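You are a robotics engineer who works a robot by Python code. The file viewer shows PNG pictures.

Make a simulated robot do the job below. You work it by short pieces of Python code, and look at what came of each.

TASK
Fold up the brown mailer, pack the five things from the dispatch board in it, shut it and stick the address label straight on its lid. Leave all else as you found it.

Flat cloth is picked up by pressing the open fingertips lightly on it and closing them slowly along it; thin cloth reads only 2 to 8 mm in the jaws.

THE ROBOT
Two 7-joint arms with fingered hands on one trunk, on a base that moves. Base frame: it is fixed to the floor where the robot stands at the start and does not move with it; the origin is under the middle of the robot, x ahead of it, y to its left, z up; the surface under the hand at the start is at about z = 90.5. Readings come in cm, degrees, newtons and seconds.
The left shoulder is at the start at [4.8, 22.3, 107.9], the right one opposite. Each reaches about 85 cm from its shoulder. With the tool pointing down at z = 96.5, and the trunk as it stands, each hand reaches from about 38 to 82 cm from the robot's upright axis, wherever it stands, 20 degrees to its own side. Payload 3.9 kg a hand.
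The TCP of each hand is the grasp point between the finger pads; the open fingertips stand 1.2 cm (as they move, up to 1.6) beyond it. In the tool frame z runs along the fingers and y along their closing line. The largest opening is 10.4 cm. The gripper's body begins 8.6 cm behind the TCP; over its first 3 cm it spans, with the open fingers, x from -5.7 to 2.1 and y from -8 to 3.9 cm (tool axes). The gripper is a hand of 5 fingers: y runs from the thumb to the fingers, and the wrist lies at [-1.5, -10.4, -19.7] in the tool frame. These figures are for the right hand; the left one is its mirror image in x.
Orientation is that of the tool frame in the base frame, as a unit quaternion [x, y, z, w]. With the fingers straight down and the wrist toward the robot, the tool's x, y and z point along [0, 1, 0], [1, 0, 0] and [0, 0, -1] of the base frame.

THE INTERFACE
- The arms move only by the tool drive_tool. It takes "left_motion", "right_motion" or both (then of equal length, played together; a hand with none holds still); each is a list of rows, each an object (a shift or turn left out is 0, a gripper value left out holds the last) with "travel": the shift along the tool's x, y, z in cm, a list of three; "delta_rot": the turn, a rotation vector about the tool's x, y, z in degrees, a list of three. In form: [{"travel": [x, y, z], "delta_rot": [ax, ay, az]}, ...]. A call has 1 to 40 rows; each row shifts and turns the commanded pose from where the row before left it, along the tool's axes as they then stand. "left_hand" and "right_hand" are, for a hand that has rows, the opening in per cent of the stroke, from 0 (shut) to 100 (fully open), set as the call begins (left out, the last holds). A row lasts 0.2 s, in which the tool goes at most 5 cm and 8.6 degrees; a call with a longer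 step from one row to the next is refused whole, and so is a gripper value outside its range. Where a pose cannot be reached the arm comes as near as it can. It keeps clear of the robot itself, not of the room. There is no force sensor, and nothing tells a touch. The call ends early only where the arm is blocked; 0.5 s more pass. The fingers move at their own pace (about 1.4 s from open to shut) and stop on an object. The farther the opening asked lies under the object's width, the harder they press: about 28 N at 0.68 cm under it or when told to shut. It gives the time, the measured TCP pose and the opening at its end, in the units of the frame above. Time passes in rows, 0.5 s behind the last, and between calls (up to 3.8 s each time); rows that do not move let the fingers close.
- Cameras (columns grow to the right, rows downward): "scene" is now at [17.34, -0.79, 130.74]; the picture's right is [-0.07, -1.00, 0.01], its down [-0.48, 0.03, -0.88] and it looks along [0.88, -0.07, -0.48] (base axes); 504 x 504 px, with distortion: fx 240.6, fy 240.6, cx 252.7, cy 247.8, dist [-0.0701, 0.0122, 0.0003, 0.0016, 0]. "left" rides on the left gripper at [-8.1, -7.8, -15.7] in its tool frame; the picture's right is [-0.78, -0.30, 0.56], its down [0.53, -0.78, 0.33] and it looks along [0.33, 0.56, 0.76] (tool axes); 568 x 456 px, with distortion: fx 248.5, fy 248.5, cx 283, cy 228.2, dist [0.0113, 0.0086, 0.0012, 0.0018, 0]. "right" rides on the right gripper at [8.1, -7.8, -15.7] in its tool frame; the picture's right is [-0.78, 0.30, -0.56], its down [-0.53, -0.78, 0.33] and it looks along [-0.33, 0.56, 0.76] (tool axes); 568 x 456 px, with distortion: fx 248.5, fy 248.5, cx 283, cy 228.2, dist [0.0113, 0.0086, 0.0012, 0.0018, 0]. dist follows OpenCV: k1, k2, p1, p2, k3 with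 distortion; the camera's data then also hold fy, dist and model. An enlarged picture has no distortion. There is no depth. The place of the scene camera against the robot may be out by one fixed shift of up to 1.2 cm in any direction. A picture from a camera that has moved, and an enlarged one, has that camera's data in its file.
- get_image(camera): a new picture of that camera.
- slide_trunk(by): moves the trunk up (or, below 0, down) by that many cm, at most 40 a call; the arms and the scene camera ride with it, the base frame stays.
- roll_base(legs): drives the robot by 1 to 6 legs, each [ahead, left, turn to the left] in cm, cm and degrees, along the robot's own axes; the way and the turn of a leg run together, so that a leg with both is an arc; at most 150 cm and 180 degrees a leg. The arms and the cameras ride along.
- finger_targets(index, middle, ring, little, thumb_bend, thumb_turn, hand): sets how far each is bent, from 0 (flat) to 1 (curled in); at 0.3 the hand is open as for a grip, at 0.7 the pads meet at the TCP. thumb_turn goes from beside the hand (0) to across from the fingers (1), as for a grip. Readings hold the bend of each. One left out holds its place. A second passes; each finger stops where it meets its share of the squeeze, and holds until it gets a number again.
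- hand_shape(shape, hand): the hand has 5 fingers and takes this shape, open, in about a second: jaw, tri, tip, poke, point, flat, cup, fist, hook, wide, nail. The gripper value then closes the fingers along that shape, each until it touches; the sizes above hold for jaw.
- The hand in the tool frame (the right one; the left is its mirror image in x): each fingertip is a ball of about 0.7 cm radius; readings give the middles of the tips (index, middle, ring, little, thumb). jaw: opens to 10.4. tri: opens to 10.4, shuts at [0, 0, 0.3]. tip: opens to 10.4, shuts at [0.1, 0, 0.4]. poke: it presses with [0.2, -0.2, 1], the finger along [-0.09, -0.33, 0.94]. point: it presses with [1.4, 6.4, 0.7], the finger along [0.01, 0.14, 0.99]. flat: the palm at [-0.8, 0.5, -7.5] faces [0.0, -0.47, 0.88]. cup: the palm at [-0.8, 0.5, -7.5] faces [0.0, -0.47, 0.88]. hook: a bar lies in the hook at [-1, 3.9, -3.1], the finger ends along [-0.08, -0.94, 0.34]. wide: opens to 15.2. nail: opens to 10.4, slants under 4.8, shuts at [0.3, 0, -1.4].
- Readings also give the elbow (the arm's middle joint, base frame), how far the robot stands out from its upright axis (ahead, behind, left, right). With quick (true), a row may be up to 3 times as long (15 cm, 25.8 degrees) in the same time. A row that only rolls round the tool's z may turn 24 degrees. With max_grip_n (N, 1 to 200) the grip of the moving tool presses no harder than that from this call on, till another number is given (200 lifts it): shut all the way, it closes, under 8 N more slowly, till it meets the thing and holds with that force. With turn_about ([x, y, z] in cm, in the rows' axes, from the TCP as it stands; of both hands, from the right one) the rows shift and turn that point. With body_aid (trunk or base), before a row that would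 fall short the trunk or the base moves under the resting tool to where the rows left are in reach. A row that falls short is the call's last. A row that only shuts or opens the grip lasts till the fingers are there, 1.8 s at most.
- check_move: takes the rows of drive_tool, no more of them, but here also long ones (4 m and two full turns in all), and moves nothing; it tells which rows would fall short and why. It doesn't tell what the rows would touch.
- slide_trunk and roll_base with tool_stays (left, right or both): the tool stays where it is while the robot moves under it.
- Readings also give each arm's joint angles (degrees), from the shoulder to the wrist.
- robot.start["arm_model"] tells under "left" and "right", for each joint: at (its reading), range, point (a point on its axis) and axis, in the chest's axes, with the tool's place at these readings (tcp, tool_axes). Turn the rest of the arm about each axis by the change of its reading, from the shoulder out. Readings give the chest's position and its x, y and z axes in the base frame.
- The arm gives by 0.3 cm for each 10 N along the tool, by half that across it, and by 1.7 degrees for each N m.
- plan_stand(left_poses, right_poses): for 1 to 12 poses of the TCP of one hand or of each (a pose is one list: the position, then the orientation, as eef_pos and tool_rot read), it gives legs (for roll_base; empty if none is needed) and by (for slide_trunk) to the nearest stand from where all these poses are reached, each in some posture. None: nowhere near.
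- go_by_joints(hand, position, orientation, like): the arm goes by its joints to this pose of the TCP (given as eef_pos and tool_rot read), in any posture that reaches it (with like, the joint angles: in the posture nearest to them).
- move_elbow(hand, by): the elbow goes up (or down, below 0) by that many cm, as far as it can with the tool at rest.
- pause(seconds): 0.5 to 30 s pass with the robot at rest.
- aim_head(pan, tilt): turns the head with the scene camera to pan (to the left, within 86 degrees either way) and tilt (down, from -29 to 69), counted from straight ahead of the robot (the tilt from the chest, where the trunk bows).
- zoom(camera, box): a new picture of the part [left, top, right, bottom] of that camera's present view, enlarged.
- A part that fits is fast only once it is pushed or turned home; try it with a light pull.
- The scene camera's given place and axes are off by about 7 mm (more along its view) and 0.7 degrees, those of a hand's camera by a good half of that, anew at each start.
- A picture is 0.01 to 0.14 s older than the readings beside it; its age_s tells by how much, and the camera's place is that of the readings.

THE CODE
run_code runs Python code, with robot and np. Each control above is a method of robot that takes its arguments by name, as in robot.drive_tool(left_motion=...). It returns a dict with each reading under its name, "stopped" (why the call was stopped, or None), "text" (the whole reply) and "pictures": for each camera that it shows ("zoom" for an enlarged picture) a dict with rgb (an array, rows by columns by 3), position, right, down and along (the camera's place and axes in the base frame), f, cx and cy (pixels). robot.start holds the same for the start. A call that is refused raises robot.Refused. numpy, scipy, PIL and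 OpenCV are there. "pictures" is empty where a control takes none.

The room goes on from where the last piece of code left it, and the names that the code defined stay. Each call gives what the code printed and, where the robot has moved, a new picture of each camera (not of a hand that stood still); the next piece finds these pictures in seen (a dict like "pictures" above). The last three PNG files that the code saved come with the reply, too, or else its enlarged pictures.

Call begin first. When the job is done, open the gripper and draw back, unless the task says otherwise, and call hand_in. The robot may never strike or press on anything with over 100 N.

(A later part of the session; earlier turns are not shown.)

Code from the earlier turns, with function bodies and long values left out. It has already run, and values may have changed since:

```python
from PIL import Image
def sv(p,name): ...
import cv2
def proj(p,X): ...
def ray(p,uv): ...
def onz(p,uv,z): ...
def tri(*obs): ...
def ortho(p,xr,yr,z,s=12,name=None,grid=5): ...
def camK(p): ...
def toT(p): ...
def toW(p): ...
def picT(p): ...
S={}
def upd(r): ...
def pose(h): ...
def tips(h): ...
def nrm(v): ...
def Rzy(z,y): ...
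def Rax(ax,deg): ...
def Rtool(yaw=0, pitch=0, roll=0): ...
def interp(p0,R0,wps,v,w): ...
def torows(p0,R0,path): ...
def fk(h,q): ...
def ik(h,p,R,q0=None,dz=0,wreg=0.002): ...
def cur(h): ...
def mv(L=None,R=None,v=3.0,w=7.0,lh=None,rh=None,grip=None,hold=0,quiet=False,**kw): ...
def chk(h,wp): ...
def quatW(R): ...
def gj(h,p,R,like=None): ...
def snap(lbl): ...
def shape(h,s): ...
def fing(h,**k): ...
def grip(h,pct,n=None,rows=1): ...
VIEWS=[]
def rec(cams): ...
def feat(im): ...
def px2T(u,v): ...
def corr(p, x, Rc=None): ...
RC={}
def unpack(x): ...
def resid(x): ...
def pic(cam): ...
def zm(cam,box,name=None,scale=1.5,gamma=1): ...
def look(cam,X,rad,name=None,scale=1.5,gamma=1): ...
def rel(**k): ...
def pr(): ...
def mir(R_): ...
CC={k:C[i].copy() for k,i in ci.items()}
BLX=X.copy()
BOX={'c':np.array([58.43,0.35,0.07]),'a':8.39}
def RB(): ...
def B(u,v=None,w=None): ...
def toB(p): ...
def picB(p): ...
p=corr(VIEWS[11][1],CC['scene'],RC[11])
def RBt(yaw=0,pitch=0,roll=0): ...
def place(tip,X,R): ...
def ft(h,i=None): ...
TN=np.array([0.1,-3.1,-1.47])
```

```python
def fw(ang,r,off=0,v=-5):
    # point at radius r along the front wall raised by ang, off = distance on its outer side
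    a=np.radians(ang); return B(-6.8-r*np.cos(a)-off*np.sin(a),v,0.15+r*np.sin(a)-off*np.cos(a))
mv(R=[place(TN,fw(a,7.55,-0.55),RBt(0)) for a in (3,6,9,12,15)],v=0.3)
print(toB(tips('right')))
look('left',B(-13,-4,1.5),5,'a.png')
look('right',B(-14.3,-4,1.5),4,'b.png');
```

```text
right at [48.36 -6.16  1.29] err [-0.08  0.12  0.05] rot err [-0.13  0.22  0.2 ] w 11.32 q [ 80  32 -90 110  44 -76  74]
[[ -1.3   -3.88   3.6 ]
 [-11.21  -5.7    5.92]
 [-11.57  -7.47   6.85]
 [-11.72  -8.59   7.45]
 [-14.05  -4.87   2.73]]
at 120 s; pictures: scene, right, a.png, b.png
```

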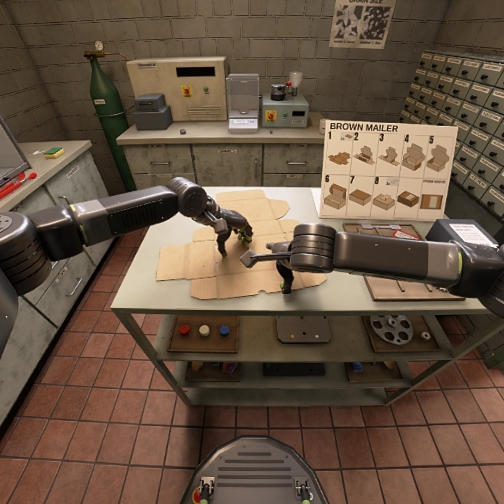

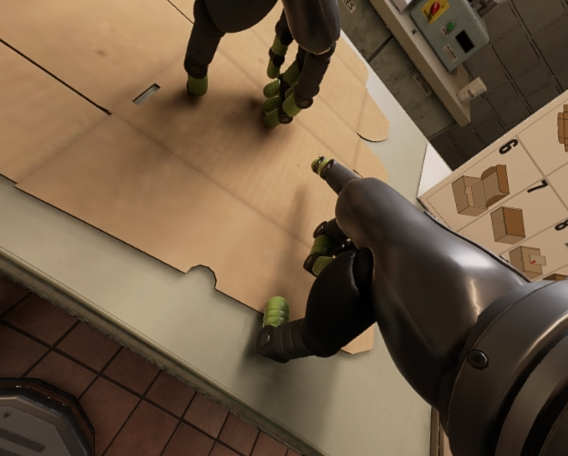

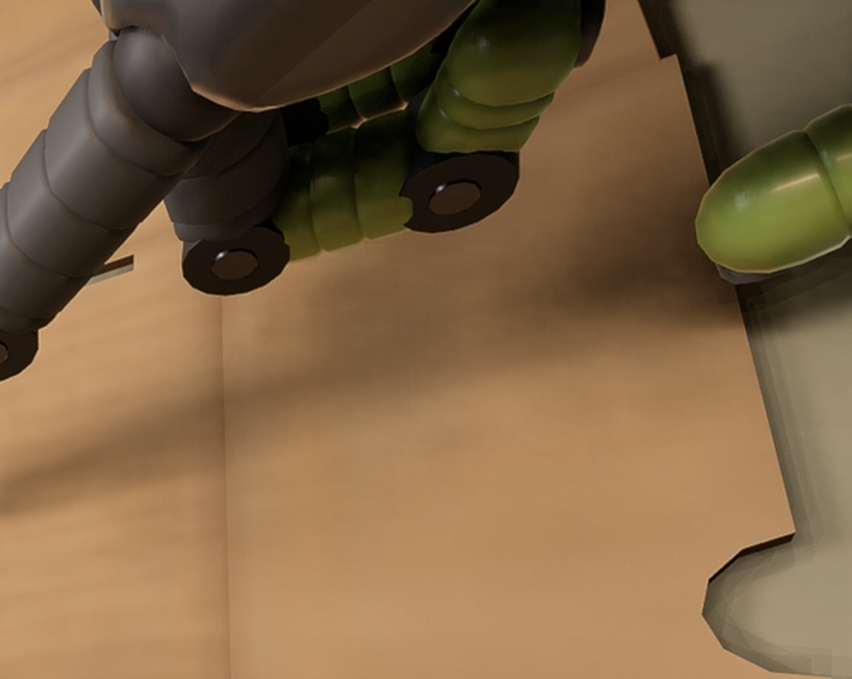

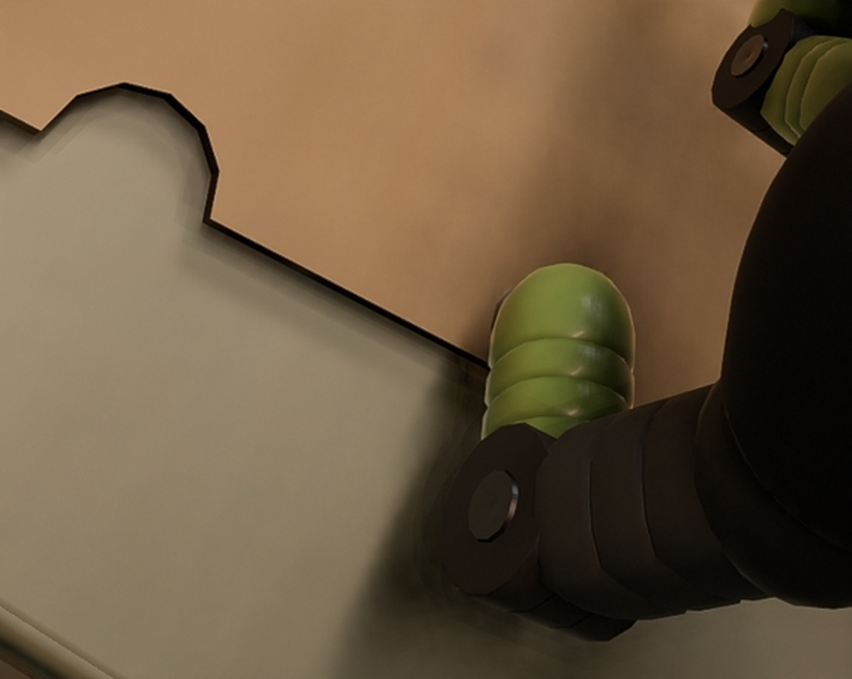

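```python
A=dict(F=0,K=0,LID=0,TUCK=0,FL=0,FR=0,KL=0,KR=0,SL=0,SR=0,RL=0,RR=0,IL=0,IR=0,DL=0,DR=0)
def Hm(ax,pt,deg):
    R=Rax(ax,deg); M=np.eye(4); M[:3,:3]=R; M[:3,3]=np.array(pt)-R@np.array(pt,float); return M
def frames(A):
    w=0.15; T={'BASE':np.eye(4)}
    T['F']=Hm([0,1,0],[-6.9,0,w],A['F']); T['K']=Hm([0,-1,0],[6.95,0,w],A['K'])
    T['LID']=T['K']@Hm([0,-1,0],[14.25,0,w],A['LID']); T['TUCK']=T['LID']@Hm([0,-1,0],[27.75,0,w],A['TUCK'])
    for s,n in((1,'L'),(-1,'R')):
        T['F'+n]=T['F']@Hm([s,0,0],[0,s*10.5,w],A['F'+n]); T['K'+n]=T['K']@Hm([s,0,0],[0,s*10.5,w],A['K'+n])
        T['D'+n]=T['LID']@Hm([s,0,0],[0,s*9.7,w],A['D'+n])
        T['S'+n]=Hm([s,0,0],[0,s*10.85,w],A['S'+n]); T['R'+n]=T['S'+n]@Hm([s,0,0],[0,s*18.1,w],A['R'+n]); T['I'+n]=T['R'+n]@Hm([s,0,0],[0,s*18.8,w],A['I'+n])
    return T
POLY={'BASE':[(-6.9,-10.85),(-6.9,10.85),(6.95,10.85),(6.95,-10.85)],
 'F':[(-6.9,-10.5),(-14.05,-10.5),(-14.05,-1.1),(-13.3,-0.8),(-13,0),(-13.3,0.8),(-14.05,1.1),(-14.05,10.5),(-6.9,10.5)],
 'K':[(6.95,-10.5),(14.25,-10.5),(14.25,10.5),(6.95,10.5)],
 'LID':[(14.25,-9.7),(27.75,-9.7),(27.75,9.7),(14.25,9.7)],
 'TUCK':[(27.75,-9.2),(32.6,-9.2),(33.7,-8.7),(34.25,-7.5),(34.25,7.5),(33.7,8.7),(32.6,9.2),(27.75,9.2)]}
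for s,n in((1,'L'),(-1,'R')):
    f=lambda P:[(a,s*b) for a,b in P]
    POLY['F'+n]=f([(-7.2,10.5),(-7.2,16.6),(-7.5,16.95),(-12.35,16.95),(-13.6,14.5),(-13.8,10.5)])
    POLY['K'+n]=f([(7.3,10.5),(7.4,16.6),(7.7,16.95),(12.55,16.95),(13.7,14.5),(13.95,10.5)])
    POLY['D'+n]=f([(14.6,9.7),(14.8,11.2),(15.9,12.9),(17.7,14.5),(20.2,16),(24.7,16),(26.8,9.7)])
    POLY['S'+n]=f([(-6.95,10.85),(-6.95,18.1),(7,18.1),(7,10.85)])
    POLY['R'+n]=f([(-6.55,18.1),(-6.55,18.8),(6.65,18.8),(6.65,18.1)])
    POLY['I'+n]=f([(-6.55,18.8),(-6.2,25.85),(-4.9,25.85),(-4.9,26.15),(-2.4,26.15),(-2.4,25.85),(2.3,25.85),(2.3,26.15),(4.8,26.15),(4.8,25.85),(6.35,25.85),(6.65,18.8)])
SLOTS=[[(u0+a,s*10.19+b) for a,b in((-1.5,-.25),(-1.5,.25),(1.5,.25),(1.5,-.25))] for u0 in(-3.62,3.62) for s in(1,-1)]
def pp(panel,u,v,w=0.3,A_=None):
    T=frames({**A,**(A_ or {})})[panel]; return B((T@np.array([u,v,w,1.]))[:3])
def wire(A_=None,w=0.3):
    T=frames({**A,**(A_ or {})}); out=[]
    for k,P in list(POLY.items())+[('BASE',s) for s in SLOTS]:
        X=np.array([[a,b,w,1] for a,b in P])@T[k].T; out.append((k,B(X[:,:3])))
    return out
def over(p,name=None,A_=None,scale=1.5,pts=None,col=(0,255,255),gamma=1):
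    a=p['rgb'] if gamma==1 else np.clip(255*(p['rgb']/255.)**gamma,0,255).astype(np.uint8)
    im=cv2.resize(a,None,fx=scale,fy=scale,interpolation=cv2.INTER_CUBIC); ov=im.copy()
    for k,X in wire(A_):
        Y=np.concatenate([np.linspace(X[i],X[(i+1)%len(X)],8) for i in range(len(X))])
        uv=(proj(p,Y)+0.5)*scale-0.5
        for a_,b_ in zip(uv[:-1],uv[1:]):
            if np.all(np.abs(a_)<5000) and np.all(np.abs(b_)<5000): cv2.line(ov,tuple(int(x*16) for x in a_),tuple(int(x*16) for x in b_),col,1,cv2.LINE_AA,4)
    for X in (pts if pts is not None else []):
        u=(proj(p,X)+0.5)*scale-0.5
        if np.all(np.abs(u)<5000): cv2.circle(ov,(int(u[0]),int(u[1])),3,(255,0,0),-1)
    im=cv2.addWeighted(im,0.35,ov,0.65,0)
    if name: Image.fromarray(im).save(name)
    return im
over(pic('right'),'a.png',scale=2,pts=np.r_[tips('left'),tips('right')]); over(pic('left'),'b.png',scale=2,pts=np.r_[tips('left'),tips('right')]);
```

```text
at 120 s; pictures: a.png, b.png
```

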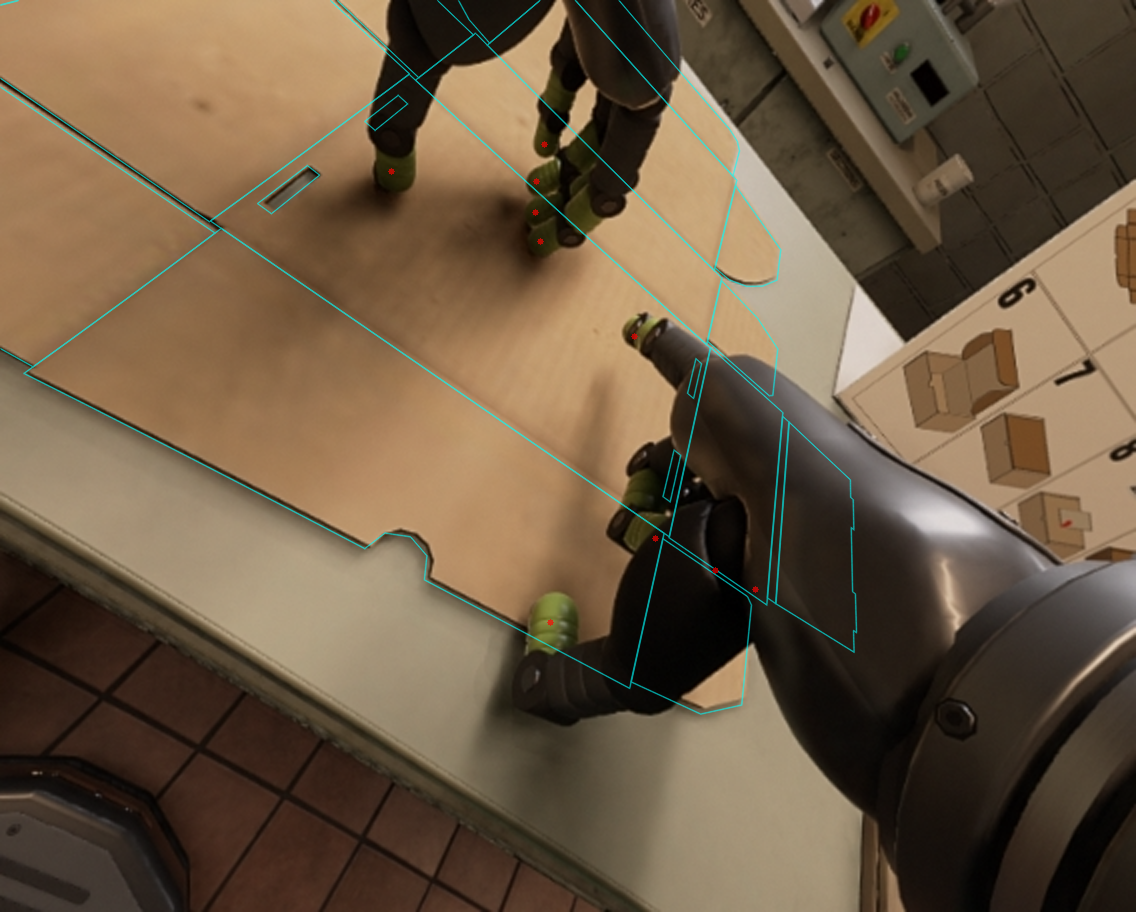

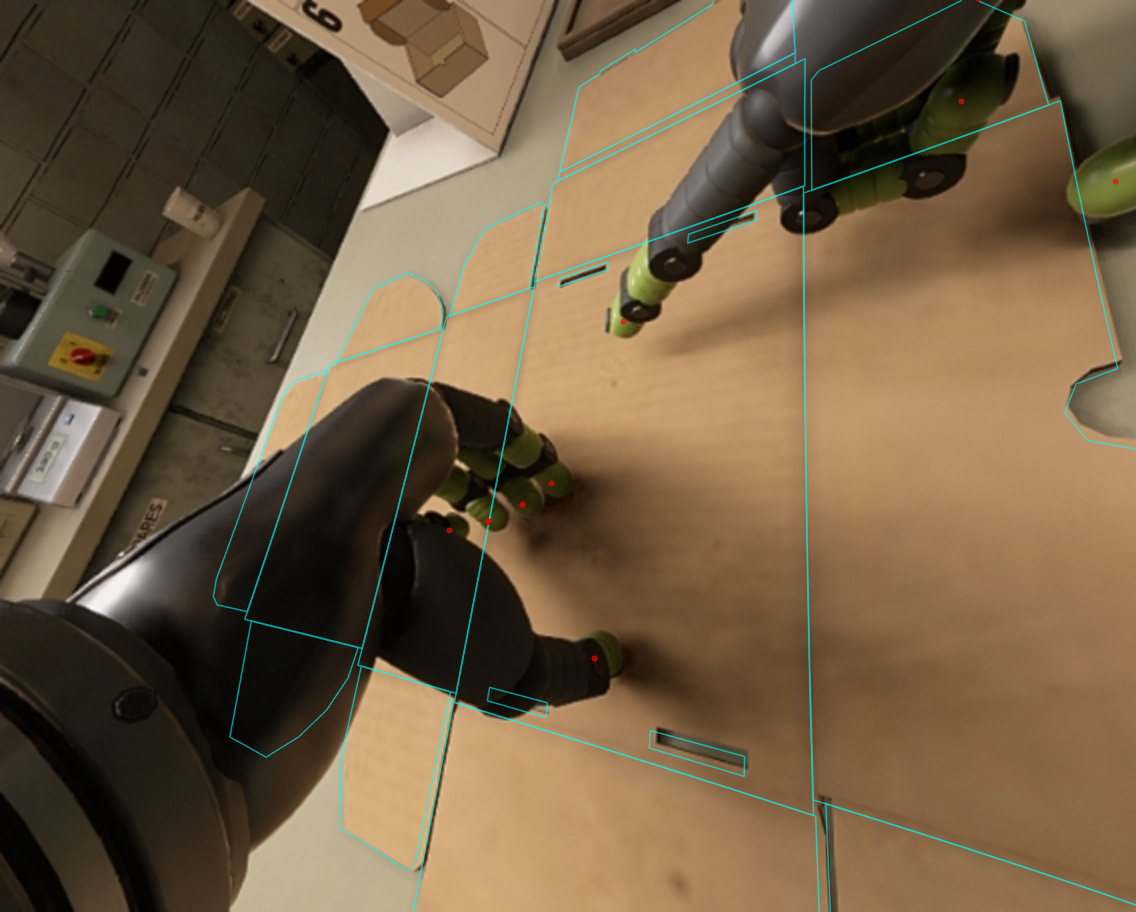

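```python
mv(R=[place(TN,B(-16,-4,2.7),RBt(0)),place(TN,B(-16,-4,0.55),RBt(0))],v=0.8)
ims=[]
for u in (-14.6,-14.1,-13.6):
    mv(R=place(TN,B(u,-4,0.55),RBt(0)),v=0.25)
    print(toB(tips('right'))[4],ft('right',4))
    p=look('left',B(-14.3,-4,0.5),2.5); ims.append(over(p,scale=1))
Image.fromarray(np.hstack(ims)).save('a.png')
```

```text
right at [46.22 -5.55 -0.48] err [-0.04  0.03  0.37] rot err [-0.29  0.19  0.2 ] w 11.3 q [ 78  32 -92 113  40 -78  78]
right at [47.54 -5.37 -0.73] err [-0.11  0.02  0.12] rot err [-0.23  0.28  0.2 ] w 11.31 q [ 79  31 -91 110  41 -76  76]
[-14.75  -3.96   0.72] [ 0.11 -3.15 -1.5 ]
right at [47.92 -5.25 -0.52] err [-0.23  0.06  0.33] rot err [-0.23  0.28  0.2 ] w 11.39 q [ 79  31 -91 109  41 -76  76]
[-14.44  -3.92   0.82] [ 0.1  -3.23 -1.39]
right at [48.46 -5.27 -0.51] err [-0.18 -0.03  0.34] rot err [-0.23  0.28  0.36] w 11.4 q [ 79  30 -91 108  42 -75  75]
[-13.91  -4.02   0.83] [ 0.1  -3.23 -1.39]
at 125 s; pictures: scene, right, left, a.png
```

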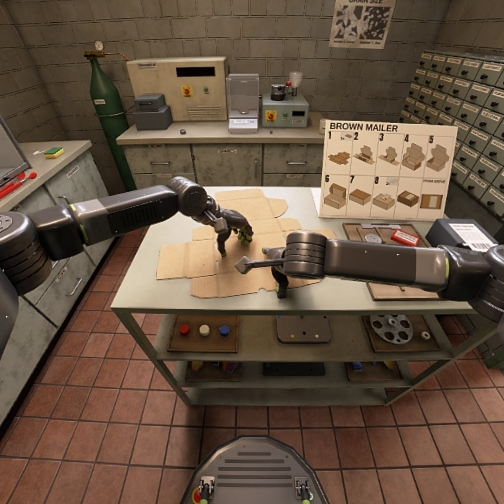

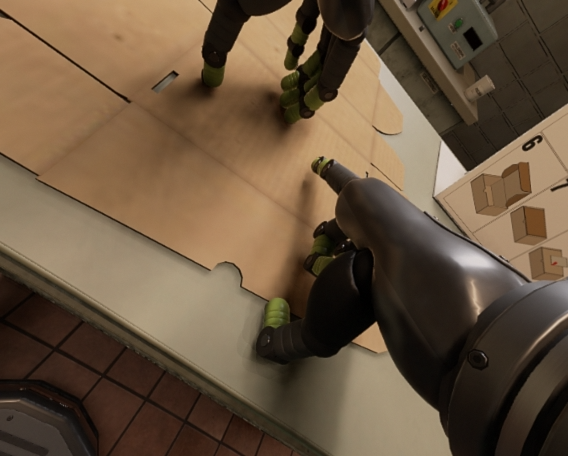

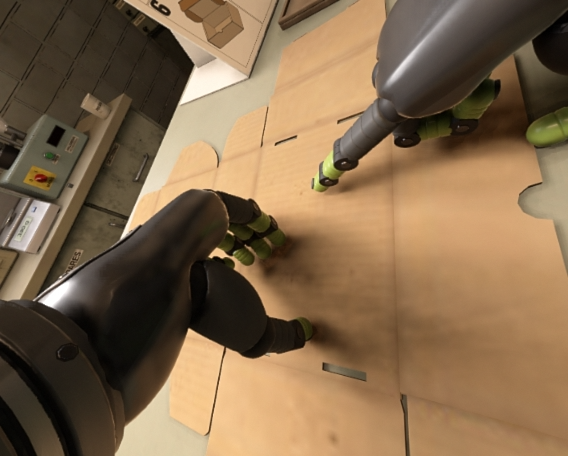

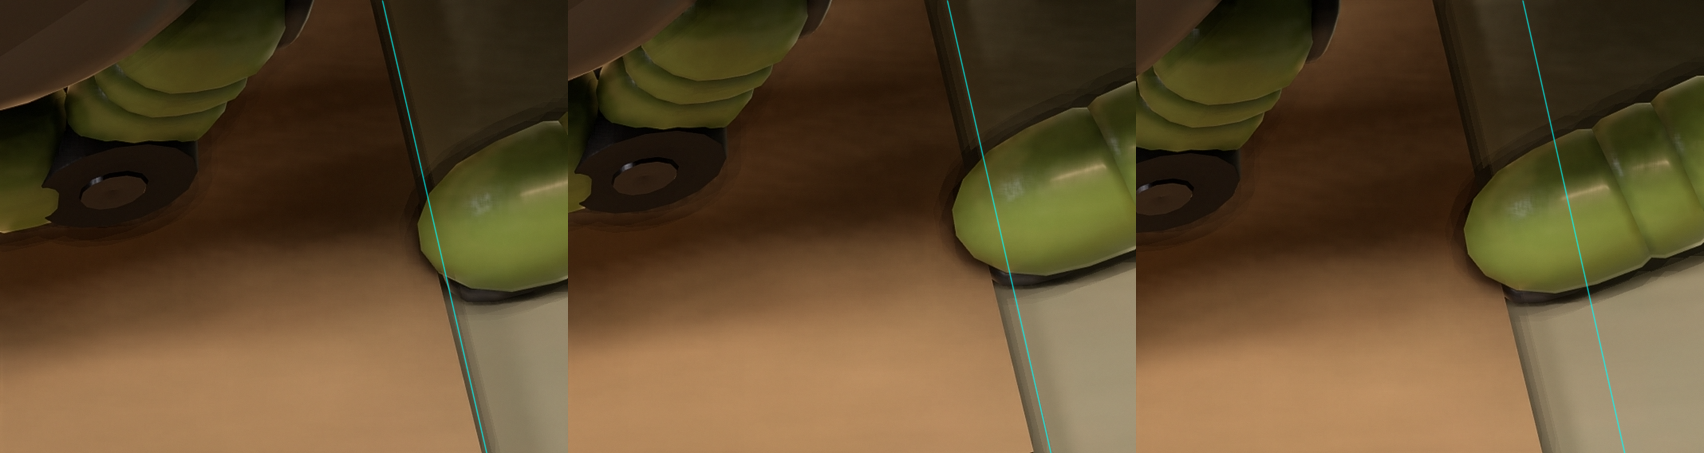

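```python
BOX['c']=B(0.55,0,0)
ims=[]
def arc(c,r,a): return B(-6.9-r*np.cos(np.radians(a)),c,0.55+r*np.sin(np.radians(a)))
for a in (3,6,12):
    mv(R=place(TN,arc(-4,7.2,a),RBt(0)),v=0.15)
    print(toB(tips('right'))[4],ft('right',4))
    p=look('left',B(-14.3,-4,0.5),2.5); ims.append(over(p,scale=1))
Image.fromarray(np.hstack(ims)).save('a.png')
```

```text
right at [48.55 -5.31 -0.61] err [-0.15 -0.08 -0.14] rot err [-0.29  0.19  0.2 ] w 11.43 q [ 79  30 -91 108  42 -75  75]
[-14.37  -4.06   0.72] [ 0.1  -3.23 -1.39]
right at [48.73 -5.33 -0.04] err [-0.   -0.11  0.06] rot err [-0.13  0.22  0.12] w 11.35 q [ 79  31 -90 108  42 -76  75]
[-14.09  -4.07   1.32] [ 0.14 -3.12 -1.42]
right at [48.74 -5.11  0.41] err [-0.11  0.1  -0.24] rot err [-0.23  0.28  0.12] w 11.33 q [ 80  30 -90 108  43 -76  75]
[-13.99  -3.9    1.85] [ 0.09 -3.06 -1.49]
at 129 s; pictures: scene, right, a.png
```

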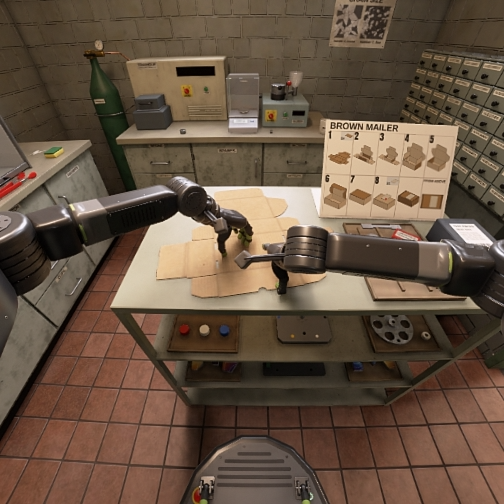

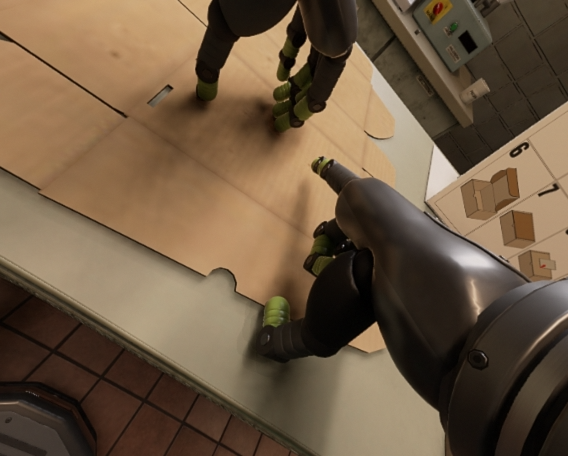

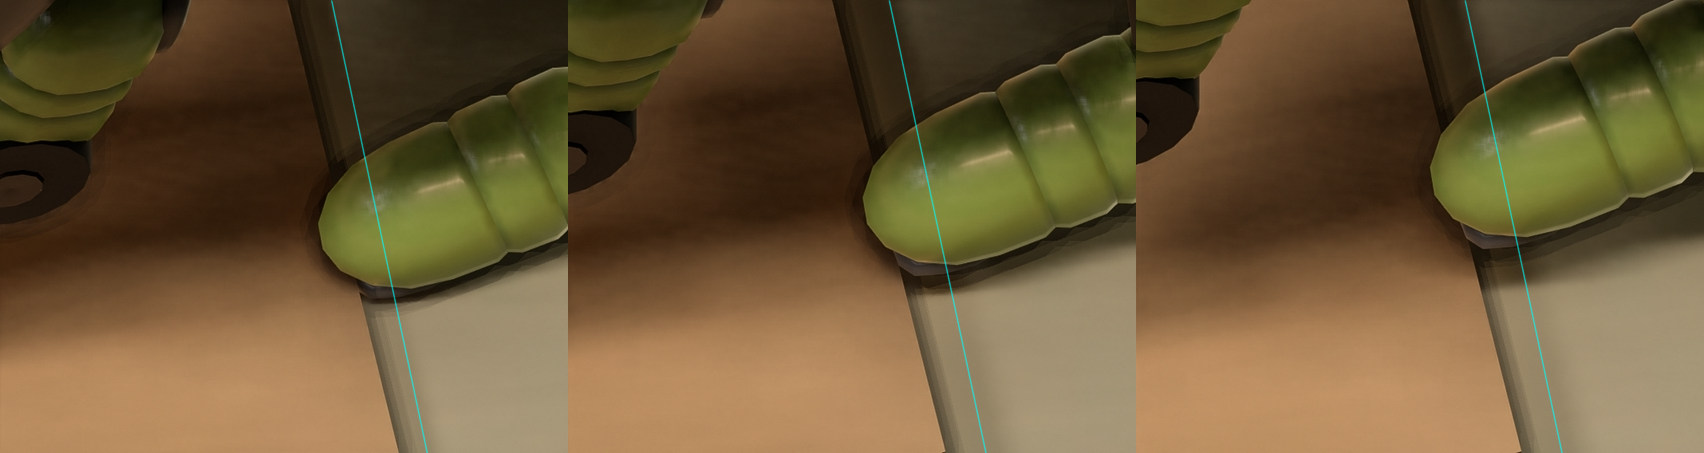

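```python
def fitbox(ps,keys=None,iters=2,A_=None):
    pass
mv(R=place(TN,B(-16,-4,4),RBt(0)),v=1)
grip('right',100); shape('right','tip'); upd(robot.pause(seconds=1)); print(ft('right'))
mv(L=(B(1.5-0.55,5,0.9),None),v=0.2)
pR=pic('right'); pL=pic('left')
ortho(picB(pR),(-18,10),(-14,14),0.3,30,'a.png',grid=2); ortho(picB(pL),(-18,10),(-14,14),0.3,30,'b.png',grid=2);
```

```text
right at [46.75 -5.71  2.6 ] err [-0.07 -0.2  -0.  ] rot err [-0.13  0.22  0.12] w 11.33 q [ 82  32 -89 114  45 -80  77]
[[ 0.13  5.83  0.29]
 [-0.74 -0.32 -4.7 ]
 [-2.51 -0.69 -5.62]
 [-3.63 -0.85 -6.22]
 [-0.05 -6.    0.13]]
left at [59.26  5.29  1.51] err [ 0.08 -0.23  0.54] rot err [-0.15 -0.21  0.19] w 5.69 q [ 88  26 -96  73  93 -44  -6]
at 138 s; pictures: scene, right, a.png, b.png
```

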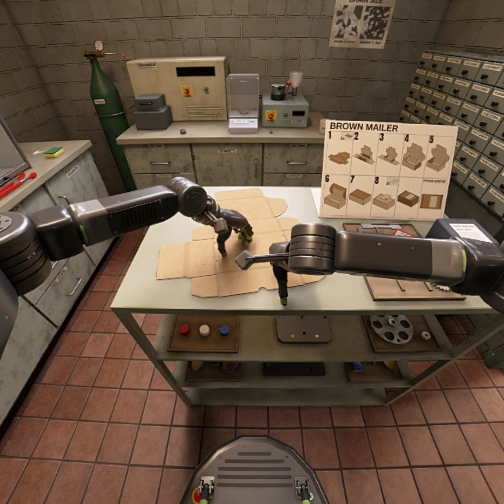

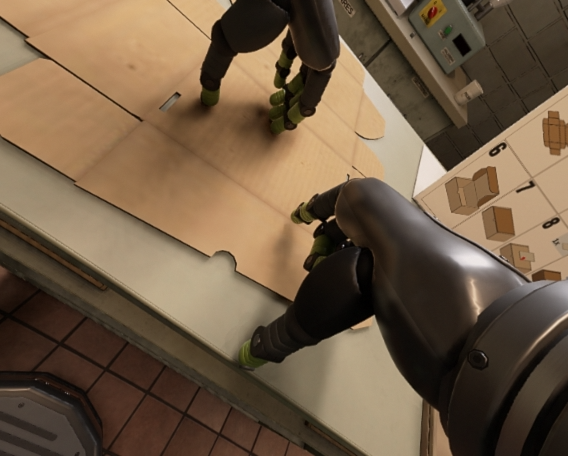

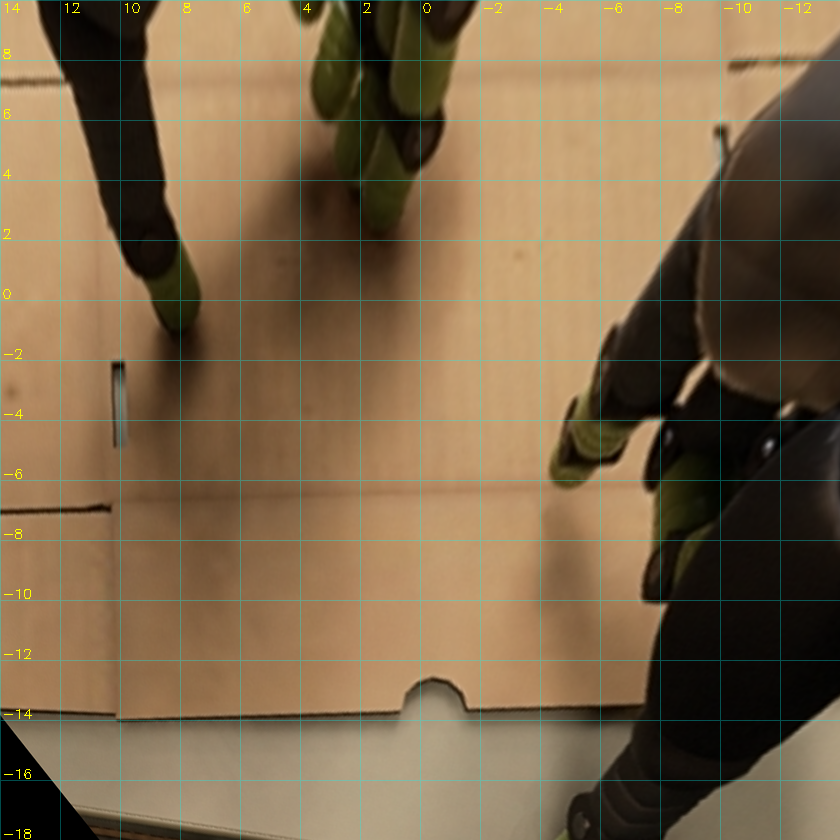

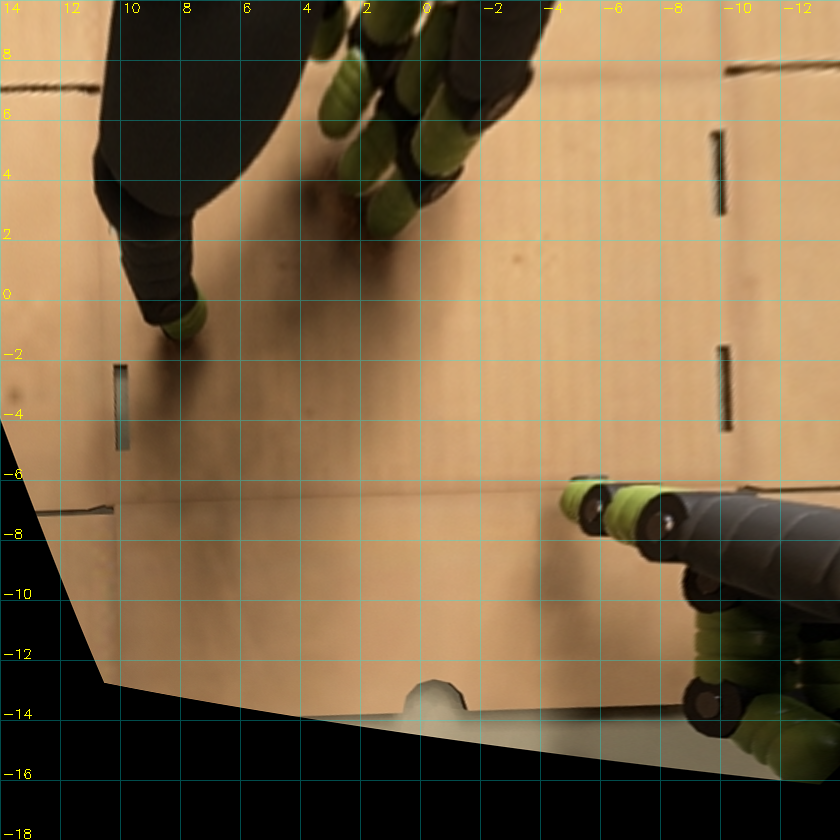

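```python
BOX['c']=B(0.37,0.02,0); BOX['a']+=1.75
TT=np.array([0,-5.97,0.17]); R_=RBt(0,8)
mv(R=[place(TT,B(-15.4,-2.5,3),R_),place(TT,B(-15.4,-2.5,0.72),R_)],v=0.8)
mv(R=place(TT,B(-14.3,-2.5,0.72),R_),v=0.2)
print(toB(tips('right'))[[0,4]])
ims=[]
p=look('right',B(-14.3,-2.5,0.5),3); ims.append(over(p,scale=1))
def arc(c,r,a,w0=0.72): return B(-6.9-r*np.cos(np.radians(a)),c,w0+r*np.sin(np.radians(a)))
for a in (4,12):
    mv(R=place(TT,arc(-2.5,7.35-0.01*a,a),R_),v=0.15)
    print(toB(tips('right'))[4],ft('right',4))
    p=look('right',B(-14.3,-2.5,0.5),3); ims.append(over(p,scale=1))
Image.fromarray(np.hstack(ims)).save('a.png')
```

```text
right at [50.23 -3.62  1.9 ] err [-0.18  0.01  0.11] rot err [ 0.17  0.25 -0.17] w 9.85 q [ 80  29 -91 109  34 -74  78]
right at [51.4  -3.36  1.82] err [-0.1   0.08  0.03] rot err [ 0.07  0.31 -0.18] w 10.34 q [ 80  28 -91 107  35 -73  76]
[[ -2.68  -2.3    2.24]
 [-14.55  -2.36   0.86]]
right at [51.49 -3.45  2.21] err [-0.12 -0.03 -0.09] rot err [ 0.17  0.25 -0.17] w 9.83 q [ 80  29 -90 107  36 -73  76]
[-14.25  -2.5    1.11] [-0.01 -5.91  0.23]
right at [51.75 -3.52  3.2 ] err [-0.07 -0.14 -0.09] rot err [ 0.17  0.25 -0.17] w 10.14 q [ 81  29 -90 107  37 -74  76]
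[-14.08  -2.58   2.08] [ 0.03 -5.99  0.24]
at 146 s; pictures: scene, right, a.png
```

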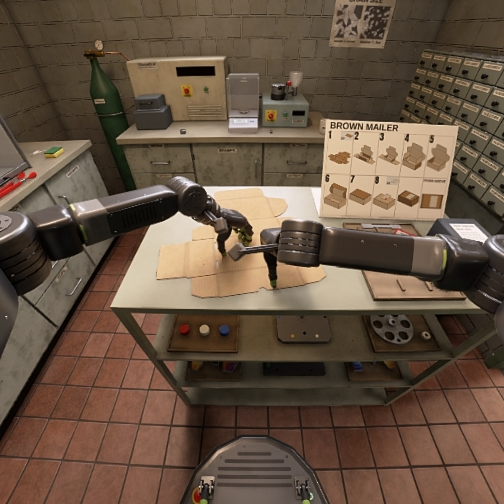

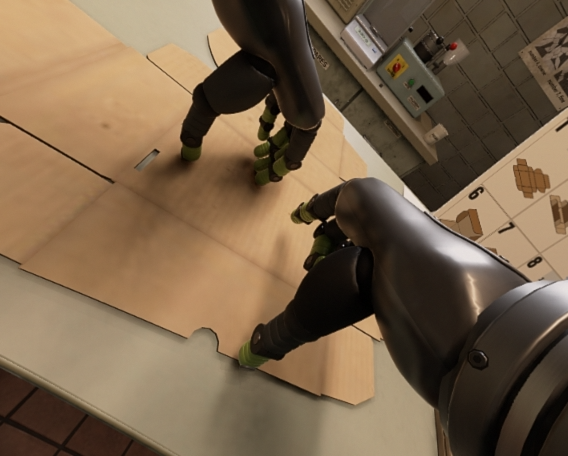

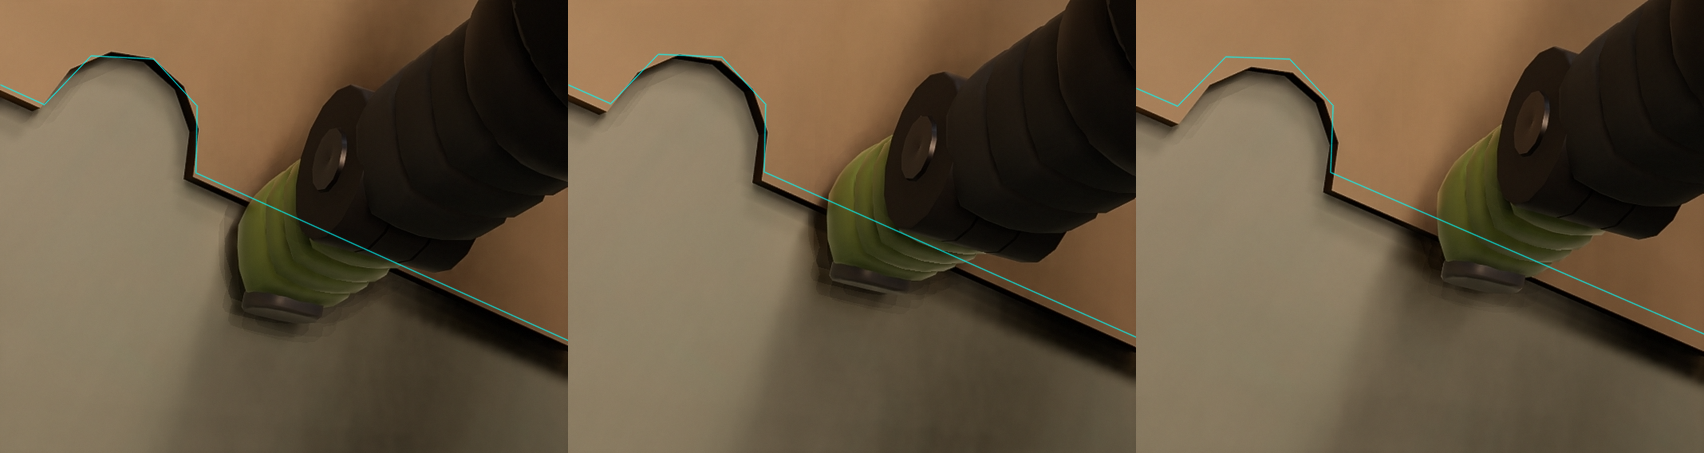

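```python
print(BOX)
mv(R=(cur('right')[0]+[0,-6,4],None),L=(cur('left')[0]+[0,0,4],None),v=1.5)
shape('right','jaw'); grip('right',55)
mv(L=(B(3,12,4),RBt(-40)),R=(B(3,-12,4),RBt(20)))
mv(L=(B(3,12,1.2),None),R=(B(3,-12,1.2),None),v=0.6)
print(toB(tips('left')),toB(tips('right')))
def dragto(c1,a1,hands=('left','right'),v=1.0):
    c0,a0=BOX['c'].copy(),BOX['a']; loc={h:(toB(cur(h)[0]),RB().T@cur(h)[1]) for h in hands}
    n=int(np.ceil(max(np.linalg.norm(np.array(c1)-c0[:2])/v,abs(a1-a0)/2,1))); W={h:[] for h in hands}
    for i in range(1,n+1):
        BOX['c']=c0+np.r_[np.array(c1)-c0[:2],0]*i/n; BOX['a']=a0+(a1-a0)*i/n
        for h in hands: W[h].append((B(loc[h][0]),RB()@loc[h][1]))
    return mv(L=W.get('left'),R=W.get('right'),v=5,w=8)
dragto([52,2],0)
over(pic('scene'),'a.png',scale=2);
```

```text
{'c': array([59.34,  0.5 ,  0.07]), 'a': 10.14}
left at [59.29  5.44  4.98] err [ 0.11 -0.07  0.01] rot err [0.1  0.05 0.19] w 5.63 q [ 91  27 -96  74  95 -48  -6]
right at [51.7  -9.44  7.14] err [-0.12 -0.06 -0.15] rot err [-0.01  0.21  0.06] w 10.14 q [ 85  39 -87 112  44 -72  70]
left at [60.24 12.81  4.17] err [ 0.06 -0.04  0.1 ] rot err [-0.05  0.25 -0.33] w 5.63 q [  94   35 -102   82   80  -45   22]
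right at [ 64.25 -10.81   3.98] err [-0.16 -0.03 -0.09] rot err [-0.17  0.19 -0.2 ] w 5.72 q [ 85  27 -86  68  76 -52  14]
left at [60.19 12.84  1.44] err [ 0.01 -0.01  0.17] rot err [-0.09 -0.07 -0.33] w 5.61 q [  91   35 -102   81   78  -42   23]
right at [ 64.31 -10.66   1.48] err [-0.09  0.12  0.21] rot err [ 0.02 -0.26 -0.2 ] w 5.74 q [ 82  26 -86  67  74 -50  14]
[[ 5.3   9.31  0.99]
 [ 6.37 10.55  0.94]
 [ 7.6  11.83  1.31]
 [ 8.51 12.81  2.57]
 [ 0.25 14.43  1.05]] [[  6.1  -10.12   1.  ]
 [  6.77 -11.69   0.97]
 [  7.2  -13.29   1.43]
 [  7.93 -14.64   2.57]
 [ -0.56 -13.09   1.1 ]]
left at [54.95 14.04  1.41] err [-0.05  0.04  0.14] rot err [-0.16  0.03 -0.05] w 5.61 q [  92   43 -103   92   81  -41   14]
right at [ 54.84 -10.06   1.4 ] err [-0.16 -0.06  0.13] rot err [ 0.2  -0.11  0.18] w 5.74 q [ 84  37 -91  97  55 -58  50]
at 155 s; pictures: scene, right, left, a.png
```

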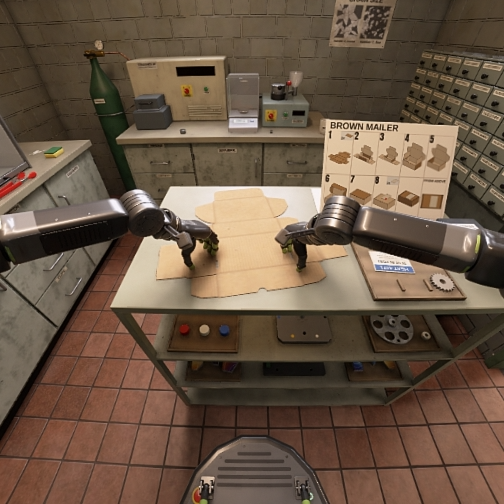

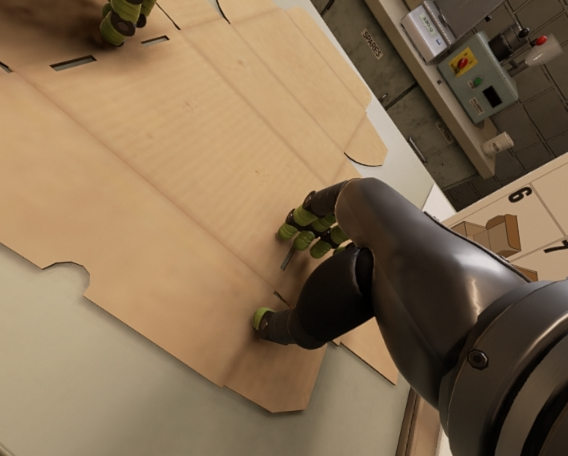

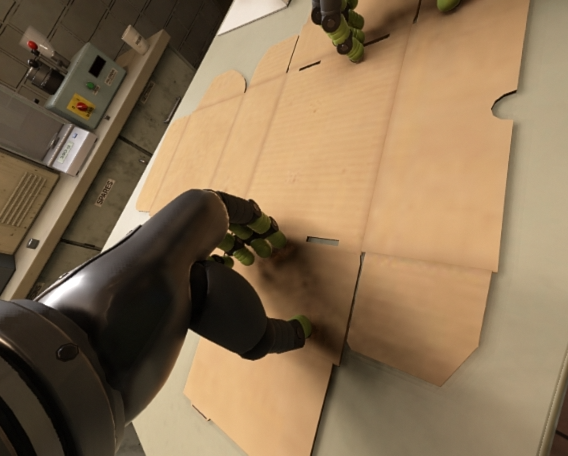

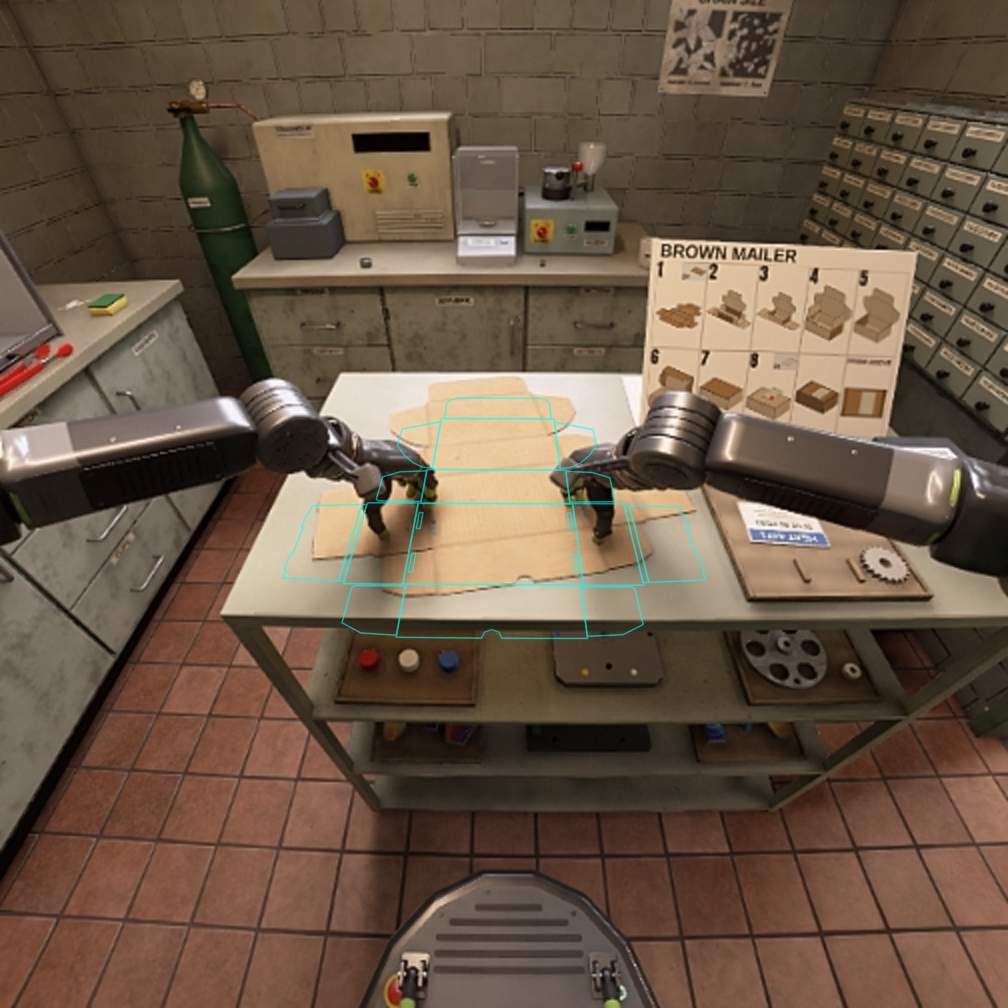

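```python
BOX['c']=np.array([59.34,0.5,0.07]); BOX['a']=10.14
mv(L=(cur('left')[0]+[0,0,5],None),R=(cur('right')[0]+[0,0,5],None))
shape('left','poke');shape('right','poke'); upd(robot.pause(seconds=1.5)); print(ft('left'),ft('right'))
PK={'left':np.array([-0.25,-0.05,0.3]),'right':np.array([0.25,-0.05,0.3])}
mv(L=place(PK['left'],B(8.3,18.3,4),RBt(-25)),R=place(PK['right'],B(8.3,-18.3,4),RBt(5)))
over(pic('left'),'a.png',scale=1.5);over(pic('right'),'b.png',scale=1.5);
```

```text
left at [54.77 13.83  6.17] err [-0.23 -0.17 -0.1 ] rot err [-0.    0.   -0.05] w 5.65 q [  98   44 -102   94   86  -46   14]
right at [ 54.78 -10.05   6.06] err [-0.22 -0.05 -0.21] rot err [ 0.1  -0.05 -0.06] w 5.77 q [ 88  37 -88  98  60 -63  48]
[[-0.37 -0.94 -0.14]
 [ 0.9  -0.38 -4.71]
 [ 2.49 -0.69 -5.57]
 [ 3.77 -0.81 -6.02]
 [-1.64  0.65 -3.77]] [[ 0.2  -0.01  0.32]
 [-0.92 -0.39 -4.78]
 [-2.46 -0.7  -5.56]
 [-3.79 -0.91 -6.06]
 [ 0.52 -0.29 -4.08]]
left at [64.45 20.08  4.46] err [ 0.05 -0.13  0.09] rot err [ 0.08 -0.08  0.01] w 0.01 q [  95   37 -103   74   78  -47   30]
right at [ 70.74 -16.21   4.27] err [-0.1   0.08 -0.1 ] rot err [-0.16 -0.04 -0.23] w 0.0 q [ 85  21 -84  48  74 -53  15]
at 163 s; pictures: scene, right, left, a.png, b.png
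```

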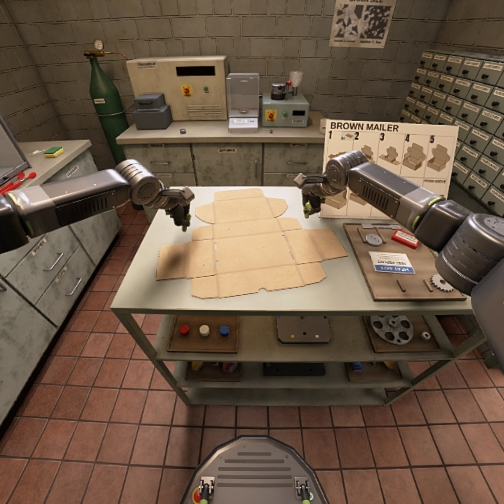

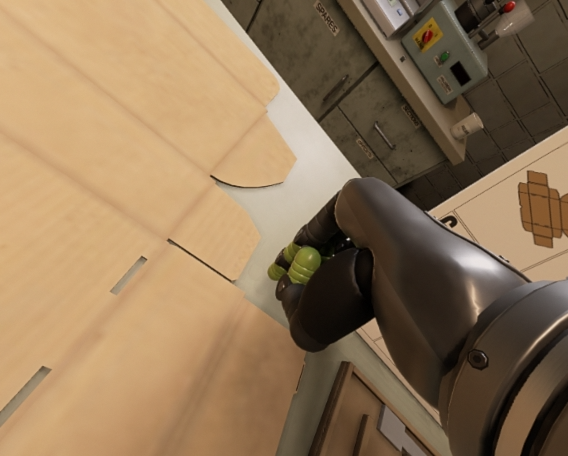

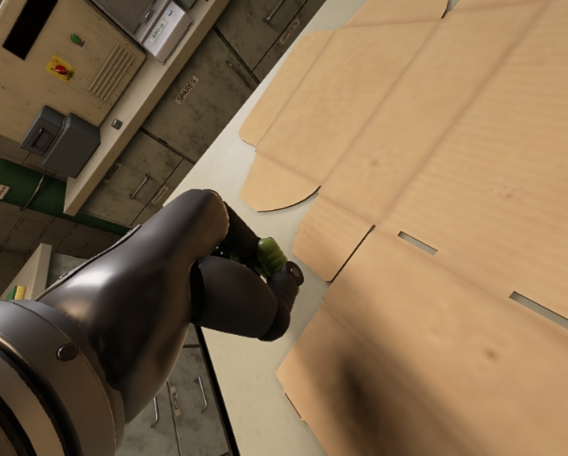

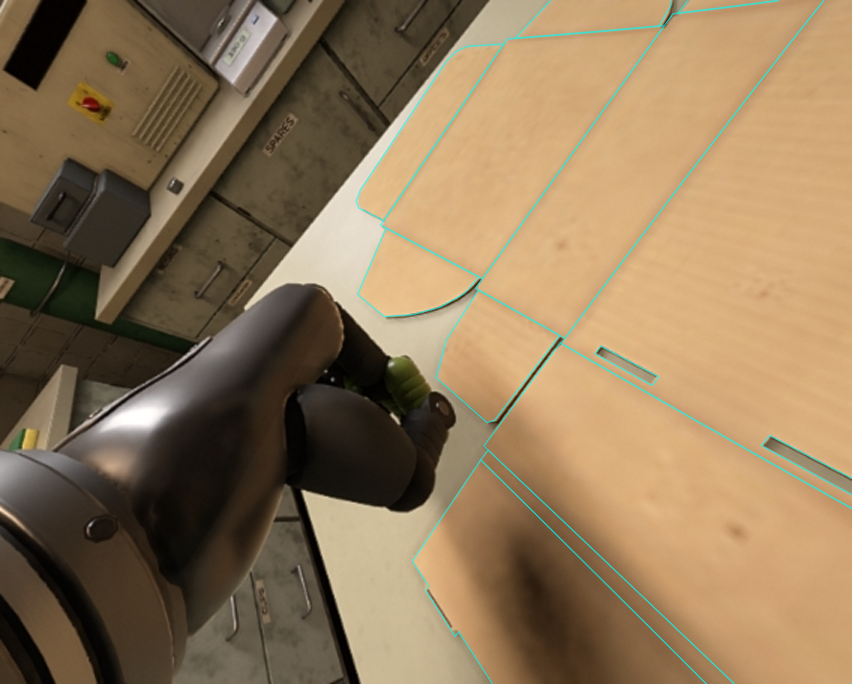

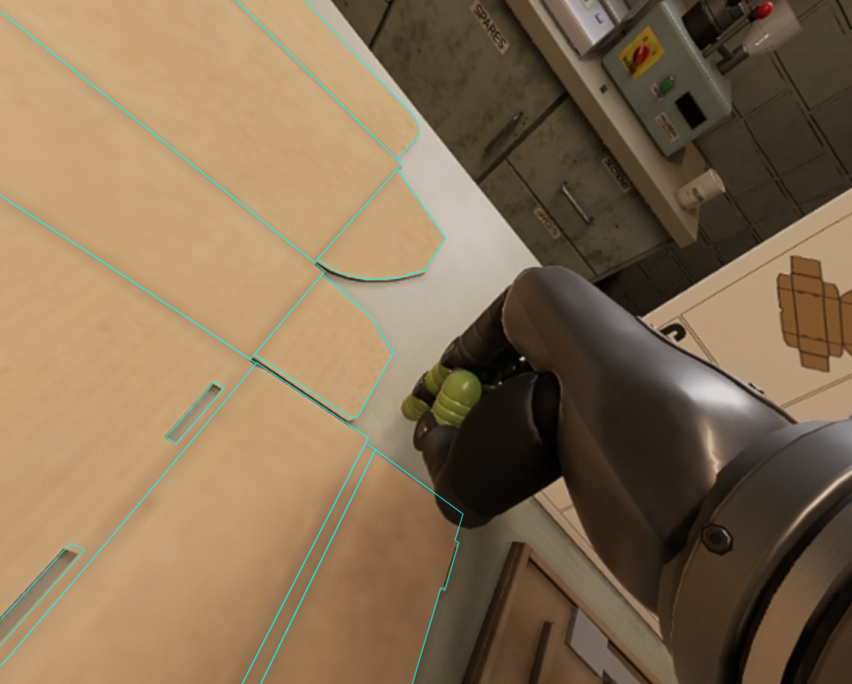

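```python
print(ft('left'),S['left_bend'],ft('right'))
pk={h:ft(h,0) for h in('left','right')}
mv(L=place(pk['left'],B(8.1,17.9,0.76),cur('left')[1]),R=place(pk['right'],B(8.1,-17.9,0.76),cur('right')[1]),v=0.8)
mv(L=place(pk['left'],B(7.6,17.65,0.76),cur('left')[1]),R=place(pk['right'],B(7.6,-17.65,0.76),cur('right')[1]),v=0.8)
dragto([53,2],0,v=0.8)
over(pic('left'),'a.png',scale=1.5);over(pic('right'),'b.png',scale=1.5);
```

```text
[[-0.37 -0.94 -0.14]
 [ 0.9  -0.38 -4.71]
 [ 2.49 -0.69 -5.57]
 [ 3.77 -0.81 -6.02]
 [-1.64  0.65 -3.77]] [0.74, 0.93, 0.95, 0.96, 1.0, 0.86] [[ 0.2  -0.01  0.32]
 [-0.92 -0.39 -4.78]
 [-2.46 -0.7  -5.56]
 [-3.79 -0.91 -6.06]
 [ 0.52 -0.29 -4.08]]
left at [65.17 19.64  0.8 ] err [ 0.01 -0.02  0.11] rot err [ 0.08 -0.08  0.01] w 0.01 q [  92   34 -104   70   77  -42   30]
right at [ 70.51 -15.89   1.09] err [-0.02 -0.   -0.06] rot err [-0.16 -0.04 -0.23] w 0.0 q [ 84  21 -86  48  74 -50  17]
left at [64.77 19.37  0.81] err [0.06 0.04 0.12] rot err [ 0.16 -0.16  0.01] w 0.01 q [  92   35 -105   71   76  -43   32]
right at [ 69.97 -15.83   1.16] err [-0.03 -0.1   0.01] rot err [-0.16 -0.04 -0.23] w 0.0 q [ 84  22 -87  51  73 -50  18]
left at [61.65 19.44  0.87] err [ 0.04 -0.15  0.18] rot err [-0.34 -0.13  0.2 ] w 0.01 q [  92   40 -103   78   81  -41   19]
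right at [ 60.58 -15.96   1.16] err [-0.04 -0.12  0.01] rot err [0.04 0.25 0.01] w 0.0 q [ 84  36 -91  85  55 -60  54]
at 167 s; pictures: scene, right, left, a.png, b.png
```

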